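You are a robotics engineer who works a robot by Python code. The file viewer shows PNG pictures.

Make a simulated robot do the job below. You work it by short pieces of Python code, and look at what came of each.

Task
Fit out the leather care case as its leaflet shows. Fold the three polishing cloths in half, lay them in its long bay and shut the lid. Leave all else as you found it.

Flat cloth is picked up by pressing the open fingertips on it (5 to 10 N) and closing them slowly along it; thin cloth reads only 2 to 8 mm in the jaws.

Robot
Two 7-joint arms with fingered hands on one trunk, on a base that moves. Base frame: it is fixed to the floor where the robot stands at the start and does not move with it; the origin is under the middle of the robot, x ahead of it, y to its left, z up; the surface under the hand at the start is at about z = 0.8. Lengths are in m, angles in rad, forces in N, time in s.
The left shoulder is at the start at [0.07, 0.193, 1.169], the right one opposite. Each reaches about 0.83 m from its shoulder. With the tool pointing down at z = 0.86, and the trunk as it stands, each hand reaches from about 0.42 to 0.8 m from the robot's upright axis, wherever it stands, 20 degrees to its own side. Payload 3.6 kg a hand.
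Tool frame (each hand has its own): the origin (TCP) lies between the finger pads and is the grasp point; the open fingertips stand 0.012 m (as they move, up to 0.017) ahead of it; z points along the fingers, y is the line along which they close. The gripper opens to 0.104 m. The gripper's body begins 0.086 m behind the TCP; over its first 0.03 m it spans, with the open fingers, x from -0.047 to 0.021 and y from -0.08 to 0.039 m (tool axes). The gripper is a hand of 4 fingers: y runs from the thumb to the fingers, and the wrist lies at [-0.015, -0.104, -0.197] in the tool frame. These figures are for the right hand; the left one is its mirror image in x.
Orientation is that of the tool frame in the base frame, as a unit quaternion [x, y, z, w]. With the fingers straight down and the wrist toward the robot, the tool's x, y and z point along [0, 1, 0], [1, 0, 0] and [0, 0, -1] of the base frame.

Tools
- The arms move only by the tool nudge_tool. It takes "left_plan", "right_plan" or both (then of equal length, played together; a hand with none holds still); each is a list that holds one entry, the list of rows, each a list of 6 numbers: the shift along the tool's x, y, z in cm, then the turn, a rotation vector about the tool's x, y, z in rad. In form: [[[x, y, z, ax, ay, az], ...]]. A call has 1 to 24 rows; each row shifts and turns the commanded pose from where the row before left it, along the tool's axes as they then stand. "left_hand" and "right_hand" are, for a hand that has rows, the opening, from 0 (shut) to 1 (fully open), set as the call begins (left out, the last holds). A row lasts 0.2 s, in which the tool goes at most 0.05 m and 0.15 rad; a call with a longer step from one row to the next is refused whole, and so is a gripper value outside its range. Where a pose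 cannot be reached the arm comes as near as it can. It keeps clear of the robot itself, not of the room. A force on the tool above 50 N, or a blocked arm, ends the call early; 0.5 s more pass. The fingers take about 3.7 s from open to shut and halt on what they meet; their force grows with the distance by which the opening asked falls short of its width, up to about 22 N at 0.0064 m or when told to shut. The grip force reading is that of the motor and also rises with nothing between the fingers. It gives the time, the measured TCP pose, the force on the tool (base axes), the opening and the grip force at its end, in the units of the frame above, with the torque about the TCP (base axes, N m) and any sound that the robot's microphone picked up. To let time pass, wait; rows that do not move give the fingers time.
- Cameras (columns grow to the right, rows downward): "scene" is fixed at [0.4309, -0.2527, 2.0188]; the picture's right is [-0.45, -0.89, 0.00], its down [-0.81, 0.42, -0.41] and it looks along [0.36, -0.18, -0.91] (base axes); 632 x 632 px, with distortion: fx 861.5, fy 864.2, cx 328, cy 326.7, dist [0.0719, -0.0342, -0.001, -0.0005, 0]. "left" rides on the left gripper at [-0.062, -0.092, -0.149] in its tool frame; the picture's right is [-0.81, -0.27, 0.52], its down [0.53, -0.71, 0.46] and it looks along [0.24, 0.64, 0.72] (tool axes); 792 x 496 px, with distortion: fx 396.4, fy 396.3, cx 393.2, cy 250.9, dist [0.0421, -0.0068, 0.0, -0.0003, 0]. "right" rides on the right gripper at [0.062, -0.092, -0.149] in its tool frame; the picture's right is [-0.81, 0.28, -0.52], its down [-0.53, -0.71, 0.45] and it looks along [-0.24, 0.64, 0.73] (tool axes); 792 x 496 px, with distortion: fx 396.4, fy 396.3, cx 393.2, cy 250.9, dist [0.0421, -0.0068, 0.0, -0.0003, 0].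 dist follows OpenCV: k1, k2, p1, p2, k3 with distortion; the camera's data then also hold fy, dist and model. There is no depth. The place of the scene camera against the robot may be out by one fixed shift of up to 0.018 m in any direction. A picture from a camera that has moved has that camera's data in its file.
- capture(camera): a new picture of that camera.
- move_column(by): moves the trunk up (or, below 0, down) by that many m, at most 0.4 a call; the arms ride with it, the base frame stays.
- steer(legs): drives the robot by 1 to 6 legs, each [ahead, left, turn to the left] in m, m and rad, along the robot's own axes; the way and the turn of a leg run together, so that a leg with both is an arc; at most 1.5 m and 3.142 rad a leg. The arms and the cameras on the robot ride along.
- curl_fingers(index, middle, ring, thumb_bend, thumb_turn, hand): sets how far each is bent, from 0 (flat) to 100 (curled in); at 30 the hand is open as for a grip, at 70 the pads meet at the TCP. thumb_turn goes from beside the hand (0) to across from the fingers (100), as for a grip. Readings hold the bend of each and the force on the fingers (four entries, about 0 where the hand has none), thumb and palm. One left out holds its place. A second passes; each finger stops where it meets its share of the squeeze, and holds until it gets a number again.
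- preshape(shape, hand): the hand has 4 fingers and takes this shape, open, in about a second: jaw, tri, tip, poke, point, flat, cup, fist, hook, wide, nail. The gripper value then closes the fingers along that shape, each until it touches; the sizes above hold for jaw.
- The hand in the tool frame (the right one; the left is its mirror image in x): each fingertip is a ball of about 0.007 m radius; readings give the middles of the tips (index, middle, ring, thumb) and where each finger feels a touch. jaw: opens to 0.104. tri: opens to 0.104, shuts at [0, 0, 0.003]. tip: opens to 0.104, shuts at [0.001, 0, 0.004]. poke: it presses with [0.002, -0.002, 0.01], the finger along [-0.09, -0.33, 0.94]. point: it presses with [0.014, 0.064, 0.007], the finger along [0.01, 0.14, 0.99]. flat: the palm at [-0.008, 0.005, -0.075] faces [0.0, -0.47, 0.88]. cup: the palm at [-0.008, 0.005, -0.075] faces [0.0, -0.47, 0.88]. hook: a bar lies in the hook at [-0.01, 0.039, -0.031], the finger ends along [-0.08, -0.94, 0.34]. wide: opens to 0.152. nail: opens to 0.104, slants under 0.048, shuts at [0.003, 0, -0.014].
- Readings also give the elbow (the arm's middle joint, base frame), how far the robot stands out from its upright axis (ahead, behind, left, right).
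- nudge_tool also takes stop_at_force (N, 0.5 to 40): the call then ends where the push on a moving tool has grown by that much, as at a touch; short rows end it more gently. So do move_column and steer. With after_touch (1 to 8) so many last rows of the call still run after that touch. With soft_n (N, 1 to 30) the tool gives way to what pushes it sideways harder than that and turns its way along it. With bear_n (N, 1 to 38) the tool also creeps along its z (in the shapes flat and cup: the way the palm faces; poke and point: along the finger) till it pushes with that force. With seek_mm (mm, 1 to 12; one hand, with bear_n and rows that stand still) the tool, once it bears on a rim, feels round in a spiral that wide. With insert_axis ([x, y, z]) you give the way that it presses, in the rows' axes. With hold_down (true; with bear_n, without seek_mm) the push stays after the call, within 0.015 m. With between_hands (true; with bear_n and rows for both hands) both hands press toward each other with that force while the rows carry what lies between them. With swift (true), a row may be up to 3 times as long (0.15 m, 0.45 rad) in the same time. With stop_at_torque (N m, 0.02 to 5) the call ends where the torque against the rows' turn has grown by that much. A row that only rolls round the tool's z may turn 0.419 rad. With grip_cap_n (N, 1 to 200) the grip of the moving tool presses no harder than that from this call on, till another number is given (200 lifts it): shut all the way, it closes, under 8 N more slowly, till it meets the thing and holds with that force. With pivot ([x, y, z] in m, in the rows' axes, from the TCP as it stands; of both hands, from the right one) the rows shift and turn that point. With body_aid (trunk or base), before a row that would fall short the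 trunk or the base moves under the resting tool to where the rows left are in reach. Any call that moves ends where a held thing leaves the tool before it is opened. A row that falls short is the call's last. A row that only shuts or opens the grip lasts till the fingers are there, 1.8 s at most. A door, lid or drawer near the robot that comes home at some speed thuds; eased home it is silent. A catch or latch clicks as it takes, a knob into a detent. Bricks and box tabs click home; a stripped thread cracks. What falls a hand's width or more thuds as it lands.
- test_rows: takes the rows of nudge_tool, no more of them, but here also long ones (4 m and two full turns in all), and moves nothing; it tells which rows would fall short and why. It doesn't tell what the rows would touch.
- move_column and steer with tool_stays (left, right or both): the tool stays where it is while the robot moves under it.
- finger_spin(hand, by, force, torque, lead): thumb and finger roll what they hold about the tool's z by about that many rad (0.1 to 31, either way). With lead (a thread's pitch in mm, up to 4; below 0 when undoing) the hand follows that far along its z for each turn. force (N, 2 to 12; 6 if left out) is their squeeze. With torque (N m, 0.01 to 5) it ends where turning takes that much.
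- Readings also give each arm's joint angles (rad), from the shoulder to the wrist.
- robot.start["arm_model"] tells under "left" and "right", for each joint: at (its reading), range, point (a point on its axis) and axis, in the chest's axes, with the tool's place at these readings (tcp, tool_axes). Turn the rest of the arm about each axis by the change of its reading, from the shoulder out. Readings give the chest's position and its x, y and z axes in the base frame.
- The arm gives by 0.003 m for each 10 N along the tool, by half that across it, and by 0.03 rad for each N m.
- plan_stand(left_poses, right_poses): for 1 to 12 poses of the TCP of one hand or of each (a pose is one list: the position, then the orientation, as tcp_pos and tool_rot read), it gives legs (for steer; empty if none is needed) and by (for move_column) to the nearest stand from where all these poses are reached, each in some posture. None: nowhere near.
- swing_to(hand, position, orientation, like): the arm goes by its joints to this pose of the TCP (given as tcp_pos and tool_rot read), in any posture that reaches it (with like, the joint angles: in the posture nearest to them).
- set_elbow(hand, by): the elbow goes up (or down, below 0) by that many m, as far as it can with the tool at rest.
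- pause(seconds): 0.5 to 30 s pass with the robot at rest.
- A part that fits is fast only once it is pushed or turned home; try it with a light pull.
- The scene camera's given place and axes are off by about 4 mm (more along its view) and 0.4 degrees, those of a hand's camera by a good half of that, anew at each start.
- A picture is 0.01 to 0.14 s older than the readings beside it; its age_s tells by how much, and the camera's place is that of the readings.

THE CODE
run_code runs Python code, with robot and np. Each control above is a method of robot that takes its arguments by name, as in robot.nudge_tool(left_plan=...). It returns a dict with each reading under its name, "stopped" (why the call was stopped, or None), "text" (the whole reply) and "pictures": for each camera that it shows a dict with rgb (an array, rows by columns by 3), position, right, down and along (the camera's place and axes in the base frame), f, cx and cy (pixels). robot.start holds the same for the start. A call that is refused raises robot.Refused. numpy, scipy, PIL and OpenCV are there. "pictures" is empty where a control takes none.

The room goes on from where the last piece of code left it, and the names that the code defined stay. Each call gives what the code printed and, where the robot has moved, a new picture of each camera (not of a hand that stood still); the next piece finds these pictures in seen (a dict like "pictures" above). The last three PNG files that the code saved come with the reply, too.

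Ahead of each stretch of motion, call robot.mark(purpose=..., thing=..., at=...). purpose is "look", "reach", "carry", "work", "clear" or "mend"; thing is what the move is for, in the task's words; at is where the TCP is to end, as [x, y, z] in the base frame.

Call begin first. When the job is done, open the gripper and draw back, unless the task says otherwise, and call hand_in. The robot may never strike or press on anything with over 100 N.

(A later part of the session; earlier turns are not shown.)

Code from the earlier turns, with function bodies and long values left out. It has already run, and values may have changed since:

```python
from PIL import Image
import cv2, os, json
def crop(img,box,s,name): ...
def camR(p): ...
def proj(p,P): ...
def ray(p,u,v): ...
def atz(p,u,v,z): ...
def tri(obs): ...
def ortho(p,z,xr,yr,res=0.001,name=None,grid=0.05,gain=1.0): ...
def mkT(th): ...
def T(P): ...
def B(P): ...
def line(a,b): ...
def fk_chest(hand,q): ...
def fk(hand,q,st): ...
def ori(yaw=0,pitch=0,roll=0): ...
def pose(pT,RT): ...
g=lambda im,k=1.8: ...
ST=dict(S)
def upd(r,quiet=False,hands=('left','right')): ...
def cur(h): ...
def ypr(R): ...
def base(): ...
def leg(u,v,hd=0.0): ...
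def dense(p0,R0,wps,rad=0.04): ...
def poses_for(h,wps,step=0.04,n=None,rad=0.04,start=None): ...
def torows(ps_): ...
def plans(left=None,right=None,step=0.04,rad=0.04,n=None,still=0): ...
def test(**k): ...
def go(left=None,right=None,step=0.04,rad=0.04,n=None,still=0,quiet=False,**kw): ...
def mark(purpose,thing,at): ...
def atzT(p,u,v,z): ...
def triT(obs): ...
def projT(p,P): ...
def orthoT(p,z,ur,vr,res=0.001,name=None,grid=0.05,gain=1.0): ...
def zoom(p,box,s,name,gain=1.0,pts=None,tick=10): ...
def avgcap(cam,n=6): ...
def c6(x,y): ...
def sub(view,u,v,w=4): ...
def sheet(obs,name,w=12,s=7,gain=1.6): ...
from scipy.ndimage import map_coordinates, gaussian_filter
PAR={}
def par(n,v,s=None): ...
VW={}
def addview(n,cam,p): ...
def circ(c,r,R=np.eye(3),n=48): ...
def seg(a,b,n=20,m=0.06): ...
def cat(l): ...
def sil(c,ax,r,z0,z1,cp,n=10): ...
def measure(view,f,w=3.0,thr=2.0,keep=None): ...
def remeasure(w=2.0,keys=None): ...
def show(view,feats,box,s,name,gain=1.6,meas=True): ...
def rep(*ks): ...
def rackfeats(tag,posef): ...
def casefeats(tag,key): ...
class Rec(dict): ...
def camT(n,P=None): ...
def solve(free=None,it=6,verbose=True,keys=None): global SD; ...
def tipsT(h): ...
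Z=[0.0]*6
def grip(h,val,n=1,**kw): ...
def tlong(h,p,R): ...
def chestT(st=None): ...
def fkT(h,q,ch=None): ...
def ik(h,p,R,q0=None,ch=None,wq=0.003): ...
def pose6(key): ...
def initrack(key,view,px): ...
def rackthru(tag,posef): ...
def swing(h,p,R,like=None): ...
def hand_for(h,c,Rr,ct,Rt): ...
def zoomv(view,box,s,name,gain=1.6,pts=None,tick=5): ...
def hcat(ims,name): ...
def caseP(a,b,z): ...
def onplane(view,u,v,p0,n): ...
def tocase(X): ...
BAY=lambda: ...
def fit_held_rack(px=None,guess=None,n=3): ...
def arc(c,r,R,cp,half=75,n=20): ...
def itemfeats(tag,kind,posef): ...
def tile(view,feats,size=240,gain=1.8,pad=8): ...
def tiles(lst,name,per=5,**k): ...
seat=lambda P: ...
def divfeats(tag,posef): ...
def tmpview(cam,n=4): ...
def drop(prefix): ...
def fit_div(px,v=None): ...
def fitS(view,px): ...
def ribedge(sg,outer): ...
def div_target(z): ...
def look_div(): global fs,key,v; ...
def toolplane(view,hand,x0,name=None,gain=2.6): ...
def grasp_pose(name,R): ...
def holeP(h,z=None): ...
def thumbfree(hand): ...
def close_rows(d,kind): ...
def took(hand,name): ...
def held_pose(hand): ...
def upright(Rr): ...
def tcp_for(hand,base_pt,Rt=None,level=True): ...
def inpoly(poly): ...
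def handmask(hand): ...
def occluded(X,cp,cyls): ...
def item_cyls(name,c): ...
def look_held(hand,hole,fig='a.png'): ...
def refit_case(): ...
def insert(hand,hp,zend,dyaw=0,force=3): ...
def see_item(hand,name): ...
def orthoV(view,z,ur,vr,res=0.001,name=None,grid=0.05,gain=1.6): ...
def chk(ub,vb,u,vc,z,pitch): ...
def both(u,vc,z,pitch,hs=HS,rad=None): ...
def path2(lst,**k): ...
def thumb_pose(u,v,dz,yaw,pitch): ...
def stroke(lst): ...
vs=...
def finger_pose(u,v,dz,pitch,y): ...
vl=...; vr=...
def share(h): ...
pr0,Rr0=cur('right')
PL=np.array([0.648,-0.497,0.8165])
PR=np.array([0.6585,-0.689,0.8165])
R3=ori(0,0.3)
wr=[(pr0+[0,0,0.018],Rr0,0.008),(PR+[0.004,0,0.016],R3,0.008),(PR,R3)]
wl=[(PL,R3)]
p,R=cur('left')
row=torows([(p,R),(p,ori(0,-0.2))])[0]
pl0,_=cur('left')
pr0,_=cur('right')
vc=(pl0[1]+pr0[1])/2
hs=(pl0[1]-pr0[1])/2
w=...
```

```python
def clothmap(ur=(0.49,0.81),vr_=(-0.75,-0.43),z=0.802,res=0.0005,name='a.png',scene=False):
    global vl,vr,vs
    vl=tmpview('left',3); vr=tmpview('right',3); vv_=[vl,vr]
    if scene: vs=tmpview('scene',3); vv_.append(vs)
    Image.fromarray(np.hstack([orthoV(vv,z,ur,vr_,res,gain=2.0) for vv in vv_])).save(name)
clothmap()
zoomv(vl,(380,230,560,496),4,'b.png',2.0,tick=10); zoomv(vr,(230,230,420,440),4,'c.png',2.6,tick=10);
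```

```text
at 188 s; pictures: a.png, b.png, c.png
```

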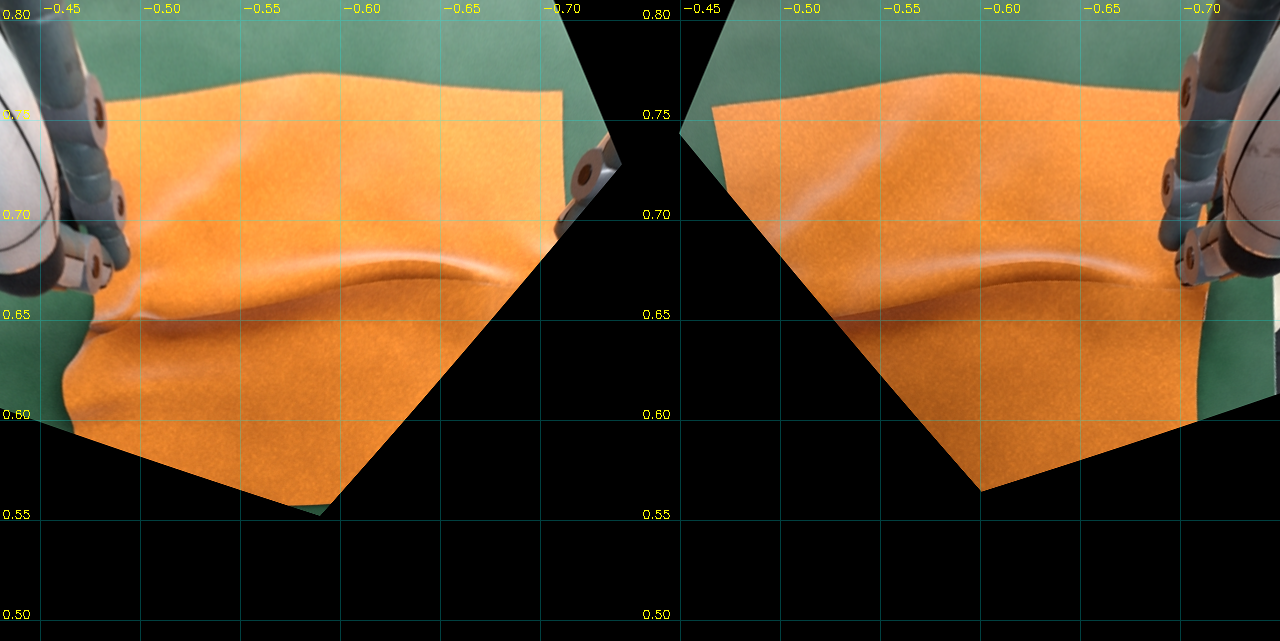

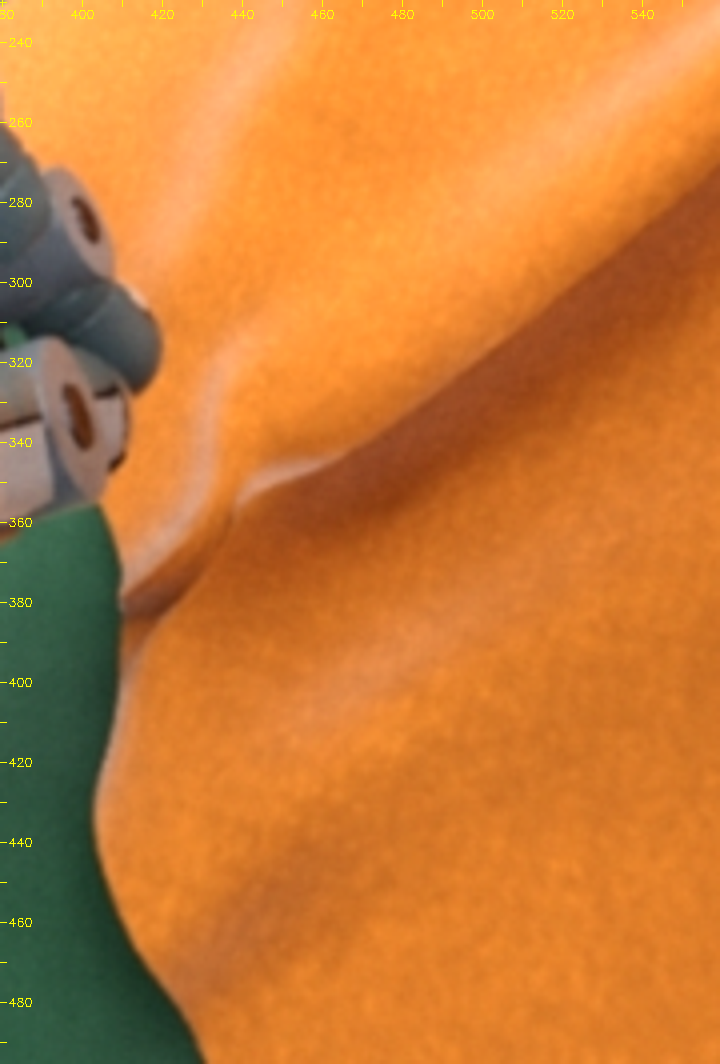

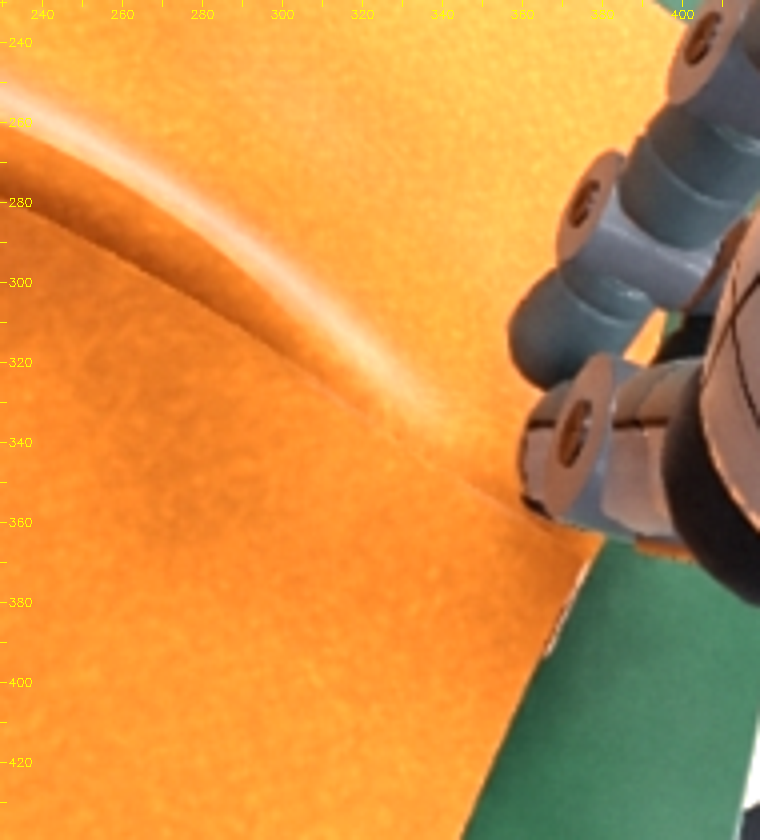

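```python
fl=sorted(os.listdir('pics')); print(len(fl),fl[-14:])
```

```text
894 ['444_scene.json', '444_scene.png', '445_left.json', '445_left.png', '446_left.json', '446_left.png', '447_left.json', '447_left.png', '448_right.json', '448_right.png', '449_right.json', '449_right.png', '450_right.json', '450_right.png']
at 188 s; pictures: none, as the robot has not moved
```

```python
print(fl[-30:])
def oldpic(n): return np.array(Image.open(f'pics/{n}.png').convert('RGB'))
L_=[f[:-4] for f in fl if f.endswith('left.png')]; R_=[f[:-4] for f in fl if f.endswith('right.png')]
key_=lambda s:int(s.split('_')[0]); L_.sort(key=key_); R_.sort(key=key_); print(L_[-6:],R_[-6:])
crop(g(oldpic(L_[-5]),2.0),(350,200,560,400),5,'a.png'); crop(g(oldpic(R_[-5]),2.8),(230,200,440,400),5,'b.png')
a=np.hstack([np.array(Image.fromarray(g(oldpic(L_[-5]),2.0)).crop((690,0,792,110)).resize((714,770),Image.BICUBIC))]); Image.fromarray(a).save('c.png')
```

```text
['439_left.json', '439_left.png', '439_right.json', '439_right.png', '439_scene.json', '439_scene.png', '441_left.json', '441_left.png', '441_right.json', '441_right.png', '441_scene.json', '441_scene.png', '444_left.json', '444_left.png', '444_right.json', '444_right.png', '444_scene.json', '444_scene.png', '445_left.json', '445_left.png', '446_left.json', '446_left.png', '447_left.json', '447_left.png', '448_right.json', '448_right.png', '449_right.json', '449_right.png', '450_right.json', '450_right.png']
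['439_left', '441_left', '444_left', '445_left', '446_left', '447_left'] ['439_right', '441_right', '444_right', '448_right', '449_right', '450_right']
at 188 s; pictures: a.png, b.png, c.png
```

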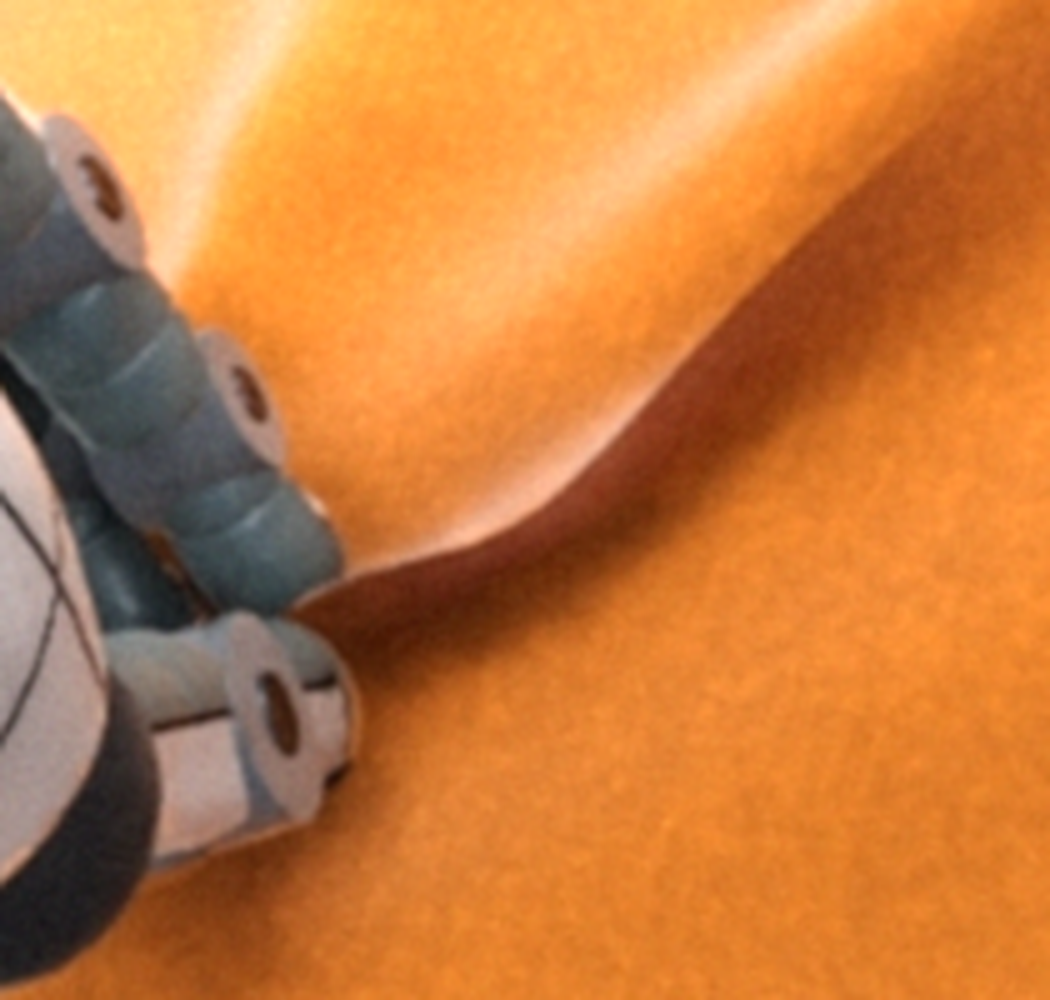

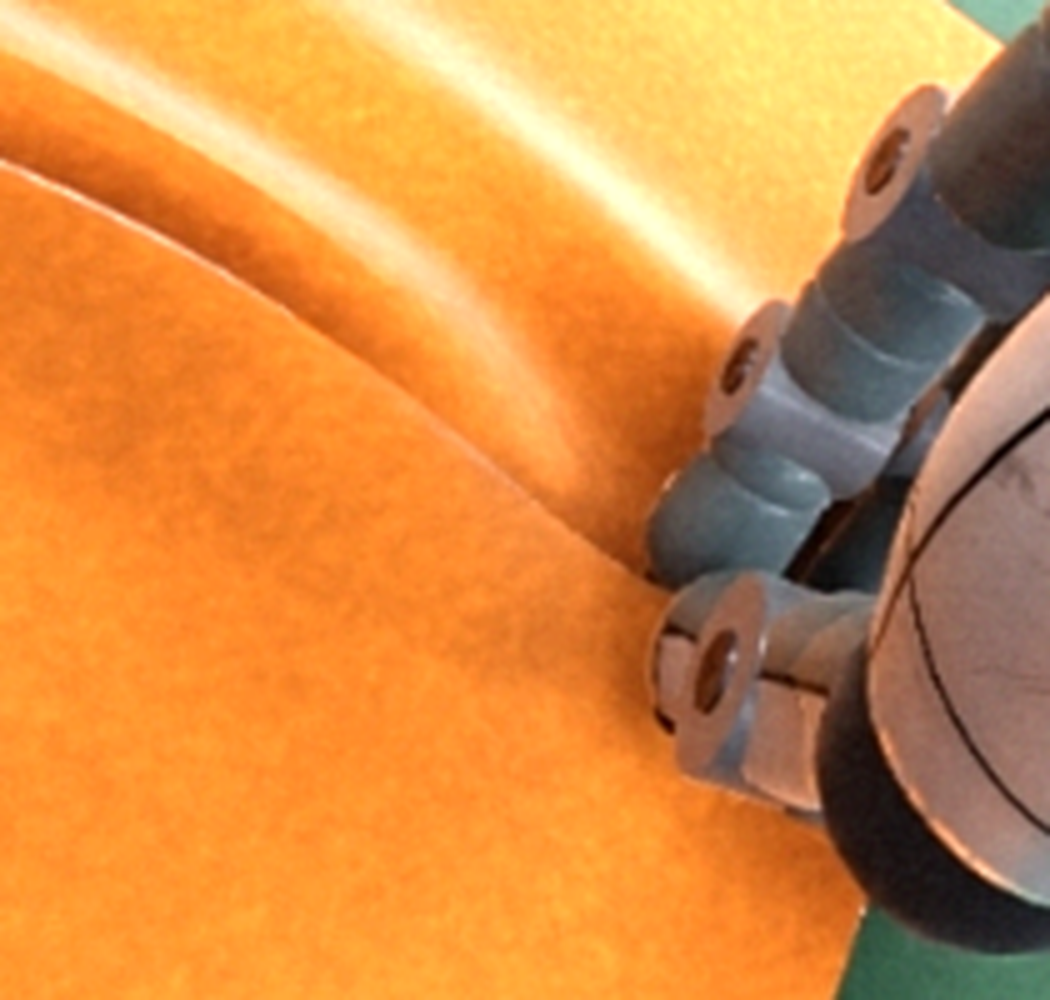

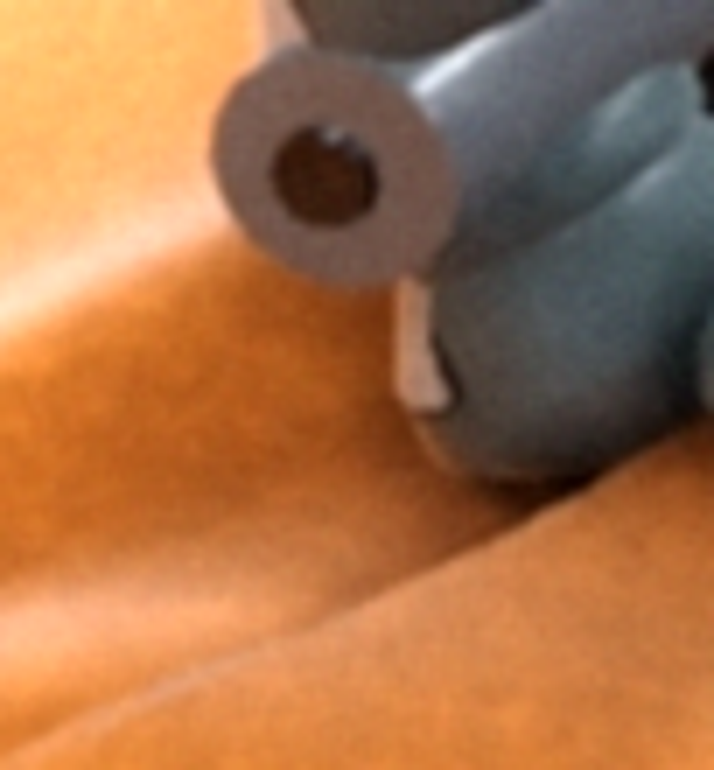

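```python
import matplotlib; matplotlib.use('Agg'); import matplotlib.pyplot as plt
from scipy.ndimage import gaussian_filter1d
def trace(view,u0,u1,v0,v1,along='v'):
    c=camT(view); im=VW[view]['p']['rgb'].astype(float); ch=im[...,0]-0.3*im[...,1]
    a=np.arange(v0,v1,0.0005) if along=='v' else np.arange(u0,u1,0.0005); b=np.arange(u0,u1,0.0001) if along=='v' else np.arange(v0,v1,0.0001)
    A,Bb=np.meshgrid(a,b,indexing='ij'); X=np.c_[Bb.ravel(),A.ravel()] if along=='v' else np.c_[A.ravel(),Bb.ravel()]
    uv=proj(c,np.c_[X,np.full(len(X),0.802)]); I=map_coordinates(ch,[uv[:,1],uv[:,0]],order=1,mode='nearest').reshape(A.shape)
    G=np.abs(gaussian_filter1d(I,6,axis=1,order=1)); W=np.clip(G-0.5*G.max(1,keepdims=True),0,None)
    return a,(W*Bb).sum(1)/W.sum(1)
fig,ax=plt.subplots(4,2,figsize=(14,11))
for i,(vv,args) in enumerate([(vl,(0.752,0.785,-0.705,-0.49,'v')),(vr,(0.752,0.785,-0.69,-0.475,'v')),('La',(0.755,0.782,-0.40,-0.168,'v')),('R1',(0.53,0.765,-0.475,-0.445,'u'))]):
    a,e=trace(vv,*args); ax[i,0].plot(a,e); ax[i,0].grid(); ax[i,1].plot(a,gaussian_filter1d(e,5,order=1,mode='nearest')/0.0005); ax[i,1].grid()
plt.tight_layout(); plt.savefig('a.png',dpi=90); plt.close()
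```

```text
Traceback (most recent call last):
  File "code90", line 2, in <module>
    import matplotlib; matplotlib.use('Agg'); import matplotlib.pyplot as plt
    ^^^^^^^^^^^^^^^^^
ModuleNotFoundError: No module named 'matplotlib'
at 188 s; pictures: none, as the robot has not moved
```

```python
import inspect
clothmap(name='a.png',scene=True)
Image.fromarray(g(VW[vs]['p']['rgb'],1.3)).resize((1264,1264),Image.BICUBIC).save('b.png')
Image.fromarray(np.vstack([g(VW[vl]['p']['rgb'],1.6),g(VW[vr]['p']['rgb'],1.6)])).save('c.png')
for h in('left','right'):
    p,R=cur(h); print(h,p,ypr(R))
print(base())
print(robot.start['text'][:3000])
```

```text
left [ 0.6516 -0.4977  0.8535] [-0.1  0.2  0.3]
right [ 0.6596 -0.6894  0.8527] [-0.1 -0.   0. ]
(np.float64(0.165236833427508), np.float64(-0.4773749039055677), np.float64(-0.003934149601134085))
t: 0.0
left_tcp_pos: [0.4973, -0.0242, 0.9501]
left_tool_rot: [0.707, 0.707, 0.0, 0.0]
left_force: [0.0, 0.0, 0.0]
left_ft_torque: [0.0, 0.0, 0.0]
left_finger_gap: 0.1037
left_finger_force: 0.1
left_shape: jaw
left_bend: [30.0, 30.0, 30.0, 30.0, 97.0]
left_finger forces: [0.0, 0.0, 0.0, 0.0, 0.1, 0.0]
left_fingertips: [[-0.0063, 0.0581, 0.0034], [0.0118, 0.0588, 0.004], [0.0281, 0.0598, -0.0001], [0.0002, -0.06, 0.002]]
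left_joint angles: [1.843, 0.363, -1.412, 1.967, 0.761, -1.695, 1.485]
left_elbow: [0.366, 0.276, 1.109]
right_tcp_pos: [0.3616, -0.4565, 0.9873]
right_tool_rot: [0.708, 0.706, 0.001, 0.002]
right_force: [0.0, 0.0, 0.0]
right_ft_torque: [0.0, 0.0, 0.0]
right_finger_gap: 0.1037
right_finger_force: 0.0
right_shape: jaw
right_bend: [30.0, 30.0, 30.0, 30.0, 97.0]
right_finger forces: [0.0, 0.0, 0.0, 0.0, 0.1, 0.0]
right_fingertips: [[0.0056, 0.0583, 0.002], [-0.0113, 0.0594, 0.0044], [-0.0278, 0.0591, 0.0002], [-0.0001, -0.0589, 0.0024]]
right_joint angles: [0.67, 2.388, -0.859, 2.157, -0.452, 0.134, 2.517]
right_elbow: [0.051, -0.422, 1.382]
trunk travel left (down, up): [-0.403, 0.133]
robot x, y, heading: [0.0018, -0.0004, -0.001]
stands out: [0.57, 0.26, 0.34, 0.55]
chest position: [0.0524, -0.0, 1.1789]
chest axes: [[0.8827, 0.0, -0.47], [0.0, 1.0, 0.0], [0.47, 0.0, 0.8827]]
at 188 s; pictures: a.png, b.png, c.png
```

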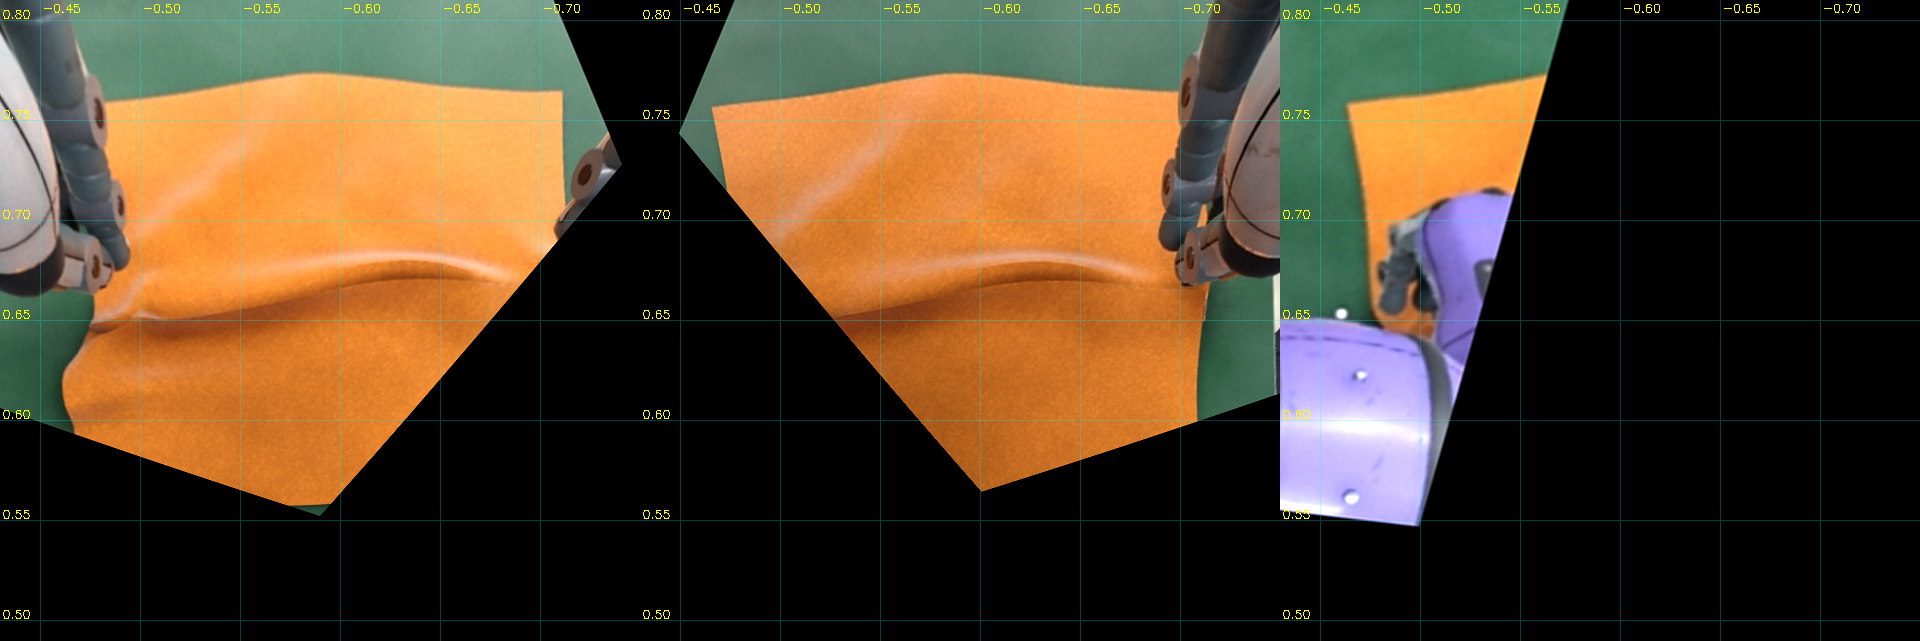

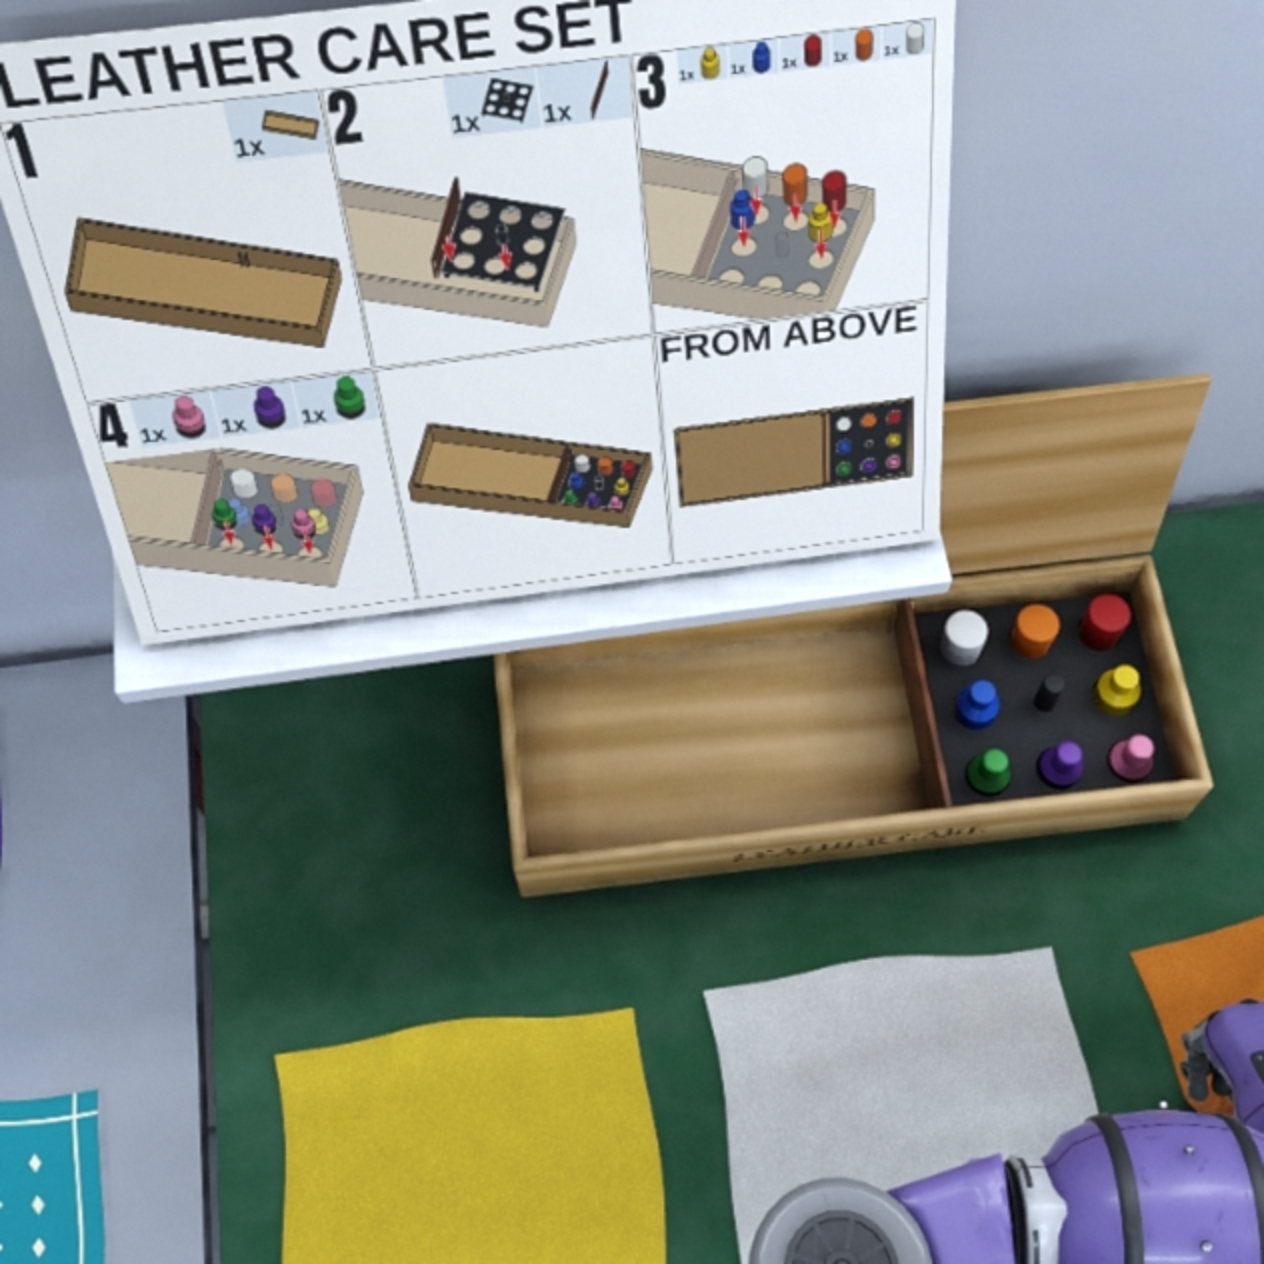

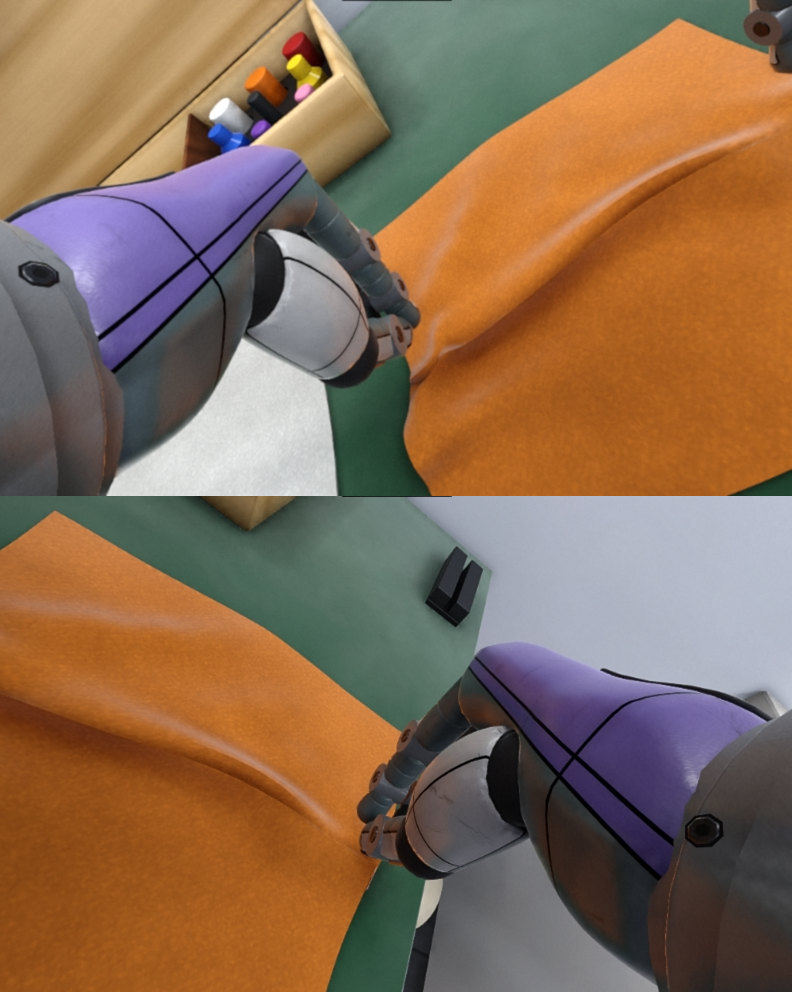

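```python
vl=tmpview('left',6); vr=tmpview('right',6)
zoomv(vl,(370,300,500,496),6,'a.png',gain=1.6)
zoomv(vr,(230,230,400,420),6,'b.png',gain=2.2)
from scipy.ndimage import map_coordinates, gaussian_filter1d
def edge_trace(view,fixed,rng,across,axis):
    c=camT(view); rgb=VW[view]['p']['rgb'].astype(float); s=rgb[...,0]-rgb[...,1]
    out=[]
    for a in np.arange(*rng,0.001):
        bb=np.arange(across[0],across[1],0.0001)
        P=np.c_[bb,np.full_like(bb,a),np.full_like(bb,0.8015)] if axis=='u' else np.c_[np.full_like(bb,a),bb,np.full_like(bb,0.8015)]
        px=np.array(proj(c,P)); val=map_coordinates(s,[px[:,1],px[:,0]],order=1)
        d=np.abs(np.gradient(gaussian_filter1d(val,4))); i=d.argmax(); w=slice(max(0,i-20),i+21)
        out.append((a,(bb[w]*d[w]).sum()/d[w].sum()))
    return np.array(out)
e1=edge_trace(vl,None,(-0.706,-0.49),(0.75,0.785),'u'); e2=edge_trace(vr,None,(-0.69,-0.47),(0.75,0.785),'u')
im=np.full((700,1300,3),255,np.uint8)
for e,col in((e1,(255,0,0)),(e2,(0,0,255))):
    for a,b in e: cv2.circle(im,(int((-0.46-a)*5000),int(650-(b-0.755)*30000)),2,col,-1)
for a in np.arange(-0.46,-0.72,-0.02): x=int((-0.46-a)*5000); cv2.line(im,(x,0),(x,700),(200,200,200),1); cv2.putText(im,'%.2f'%a,(x,15),0,0.4,(0,0,0),1)
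Image.fromarray(im).save('c.png')
```

```text
at 188 s; pictures: a.png, b.png, c.png
```

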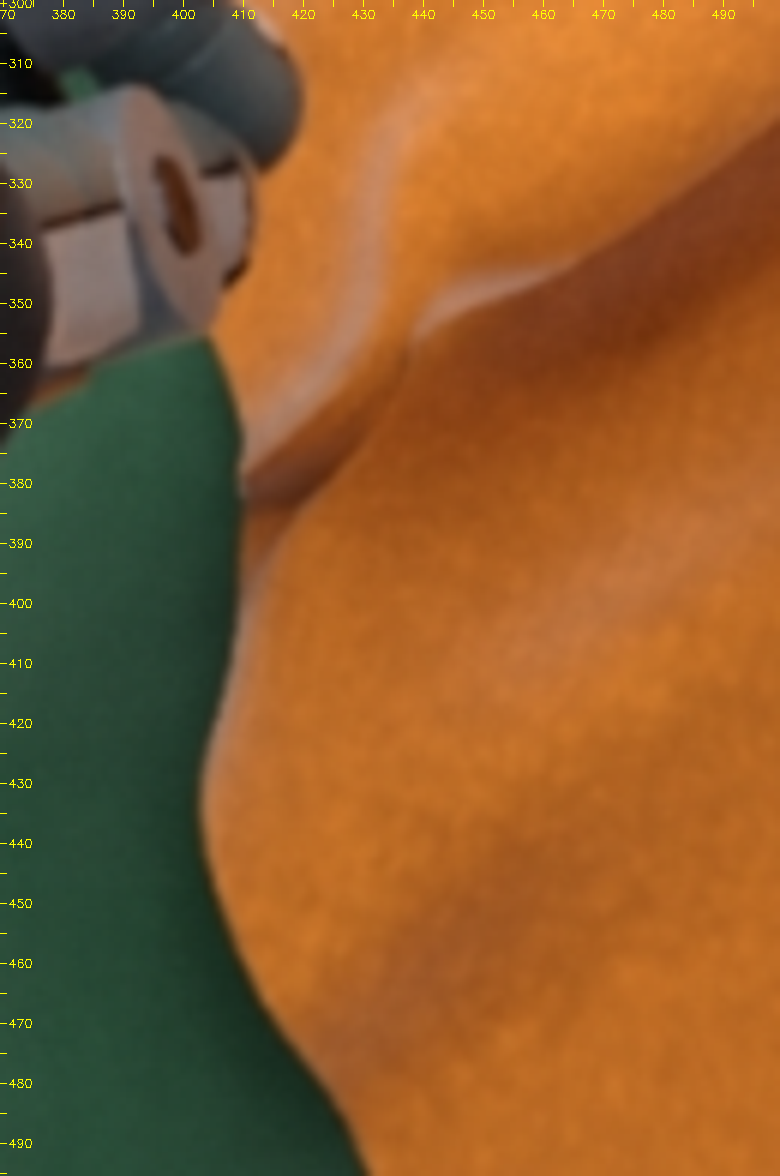

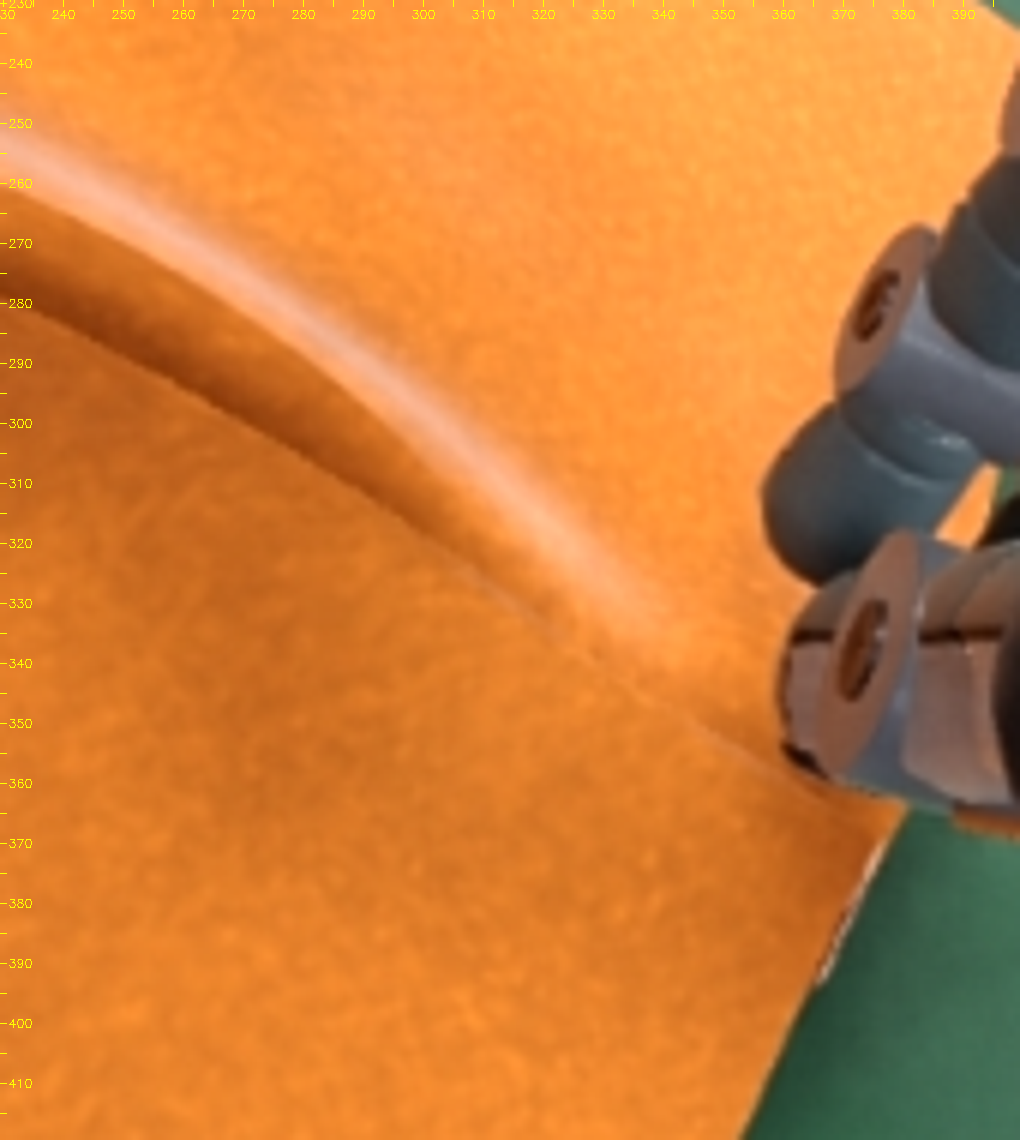

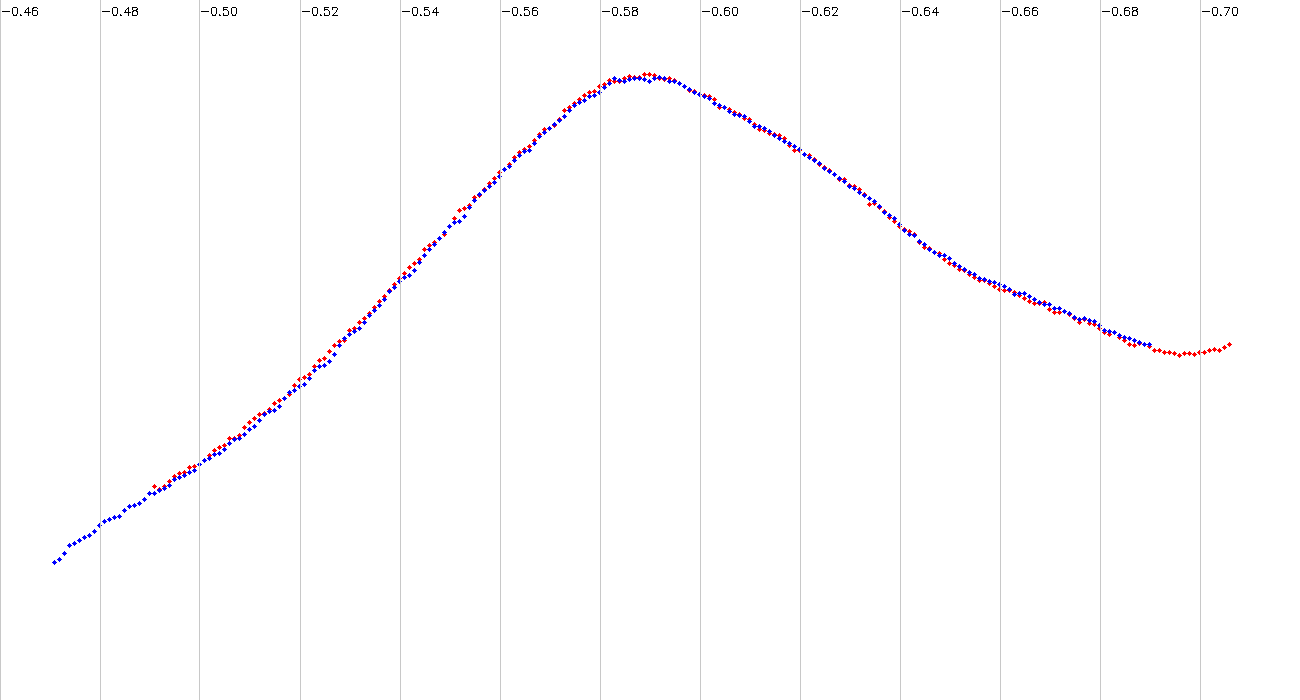

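```python
ks=list(VW.keys()); print(len(ks))
for k in ks[-24:]:
    c=camT(k); print(k, np.round(c['position'] if isinstance(c,dict) and 'position' in c else (c[0] if not isinstance(c,dict) else list(c.values())[0]),4))
print([k for k in ST.keys()])
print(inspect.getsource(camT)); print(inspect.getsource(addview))
```

```text
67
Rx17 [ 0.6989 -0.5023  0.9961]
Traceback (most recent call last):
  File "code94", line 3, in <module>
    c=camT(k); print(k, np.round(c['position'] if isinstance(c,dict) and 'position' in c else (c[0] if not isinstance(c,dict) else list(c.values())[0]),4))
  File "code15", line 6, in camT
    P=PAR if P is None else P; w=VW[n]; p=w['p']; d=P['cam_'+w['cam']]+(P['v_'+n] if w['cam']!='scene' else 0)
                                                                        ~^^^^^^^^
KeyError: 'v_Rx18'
at 188 s; pictures: none, as the robot has not moved
```

```python
for k in ks[-30:]:
    print(k, T(VW[k]['p']['position']).round(4), 'v_'+k in PAR)
print([k for k in ST.keys()])
```

```text
Lx11 [ 0.8646 -0.3512  1.0073] False
Rx12 [ 0.8922 -0.5568  1.0004] True
Rx13 [ 0.8473 -0.3321  1.0344] False
Lx14 [0.7095 0.0723 1.0003] True
Lx15 [ 0.8448 -0.5375  1.0358] False
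Lx16 [ 0.4587 -0.0515  0.9953] True
Rx17 [ 0.6978 -0.5024  0.9963] True
Rx18 [ 0.7889 -0.4797  1.0319] False
Rx19 [ 0.701  -0.3192  0.9962] True
Rx20 [ 0.7809 -0.5159  1.0309] False
Lx21 [ 0.7851 -0.3535  1.0306] False
Lc [ 0.4587 -0.0515  0.9953] True
Lx22 [ 0.5537 -0.5481  0.9599] True
Rx23 [ 0.5544 -0.6183  0.96  ] True
Sx24 [ 0.4913 -0.0901  2.0188] False
Lx25 [ 0.557  -0.5488  0.9698] True
Rx26 [ 0.5585 -0.6209  0.971 ] True
Sx27 [ 0.4913 -0.0901  2.0188] False
Lx28 [ 0.4894 -0.5501  0.956 ] True
Rx29 [ 0.4706 -0.6355  0.9552] True
Sx30 [ 0.4913 -0.0901  2.0188] False
Lx31 [ 0.5529 -0.5524  0.9767] True
Rx32 [ 0.6591 -0.6142  0.975 ] True
Lx33 [ 0.5589 -0.5593  1.0013] True
Rx34 [ 0.568  -0.6273  1.0017] True
Lx35 [ 0.5589 -0.5593  1.0013] True
Rx36 [ 0.568  -0.6273  1.0017] True
Sx37 [ 0.4913 -0.0901  2.0188] False
Lx38 [ 0.5589 -0.5593  1.0013] True
Rx39 [ 0.568  -0.6273  1.0017] True
['stopped', 'text', 't', 'left_tcp_pos', 'left_tool_rot', 'left_force', 'left_ft_torque', 'left_finger_gap', 'left_finger_force', 'left_shape', 'left_bend', 'left_finger forces', 'left_fingertips', 'left_joint angles', 'left_elbow', 'right_tcp_pos', 'right_tool_rot', 'right_force', 'right_ft_torque', 'right_finger_gap', 'right_finger_force', 'right_shape', 'right_bend', 'right_finger forces', 'right_fingertips', 'right_joint angles', 'right_elbow', 'trunk travel left (down, up)', 'robot x, y, heading', 'stands out', 'chest position', 'chest axes', 'pictures', 'arm_model', "left joints allow a turn about the tool's z of", 'left_mean force', 'left_touch', 'right_mean force', 'stopped in row 3 (left hand)', 'stopped in row 5 (left hand)', 'stopped in row 9 (left hand)', "right joints allow a turn about the tool's z of", 'right_touch', 'stopped in row 1 (left hand)', 'stopped in row 4 (right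 hand)']
at 188 s; pictures: none, as the robot has not moved
```

```python
def zz(view,box=(250,220,550,470),s=2.2,gain=1.9):
    im=Image.fromarray(g(VW[view]['p']['rgb'],gain)).crop(box); return np.array(im.resize((int(im.width*s),int(im.height*s)),Image.BICUBIC))
Image.fromarray(np.vstack([np.hstack([zz(a),zz(b)]) for a,b in(('Lx22','Rx23'),('Lx25','Rx26'))])).save('a.png')
Image.fromarray(np.vstack([np.hstack([zz(a),zz(b)]) for a,b in(('Lx28','Rx29'),('Lx31','Rx32'))])).save('b.png')
print(ST['left_bend'],ST['left_fingertips'],ST['right_bend'],ST['right_fingertips'],ST['left_finger_gap'],ST['right_finger_gap'],ST['left_finger forces'],ST['right_finger forces'],ST['left_touch'],ST['right_touch'])
```

```text
[71.0, 72.0, 71.0, 68.0, 100.0] [[-0.0052, 0.0026, 0.0039], [0.0112, 0.0019, 0.0017], [0.0279, 0.0009, -0.0004], [0.0012, -0.0043, -0.0002]] [70.0, 71.0, 71.0, 70.0, 100.0] [[0.006, 0.0057, 0.0027], [-0.0111, 0.0034, 0.0045], [-0.0265, 0.0025, 0.0009], [-0.0022, -0.0062, 0.0028]] 0.0005 0.0 [0.0, 0.0, 0.0, 0.0, 0.0, 0.1] [0.0, 0.1, 0.1, 0.1, 0.0, 0.0] [[-0.0062, 0.0088, 0.004], [0.0059, 0.0082, 0.0031], None, [0.0004, -0.0067, 0.0034]] [None, None, None, [0.0046, -0.0606, 0.0085]]
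at 188 s; pictures: a.png, b.png
```

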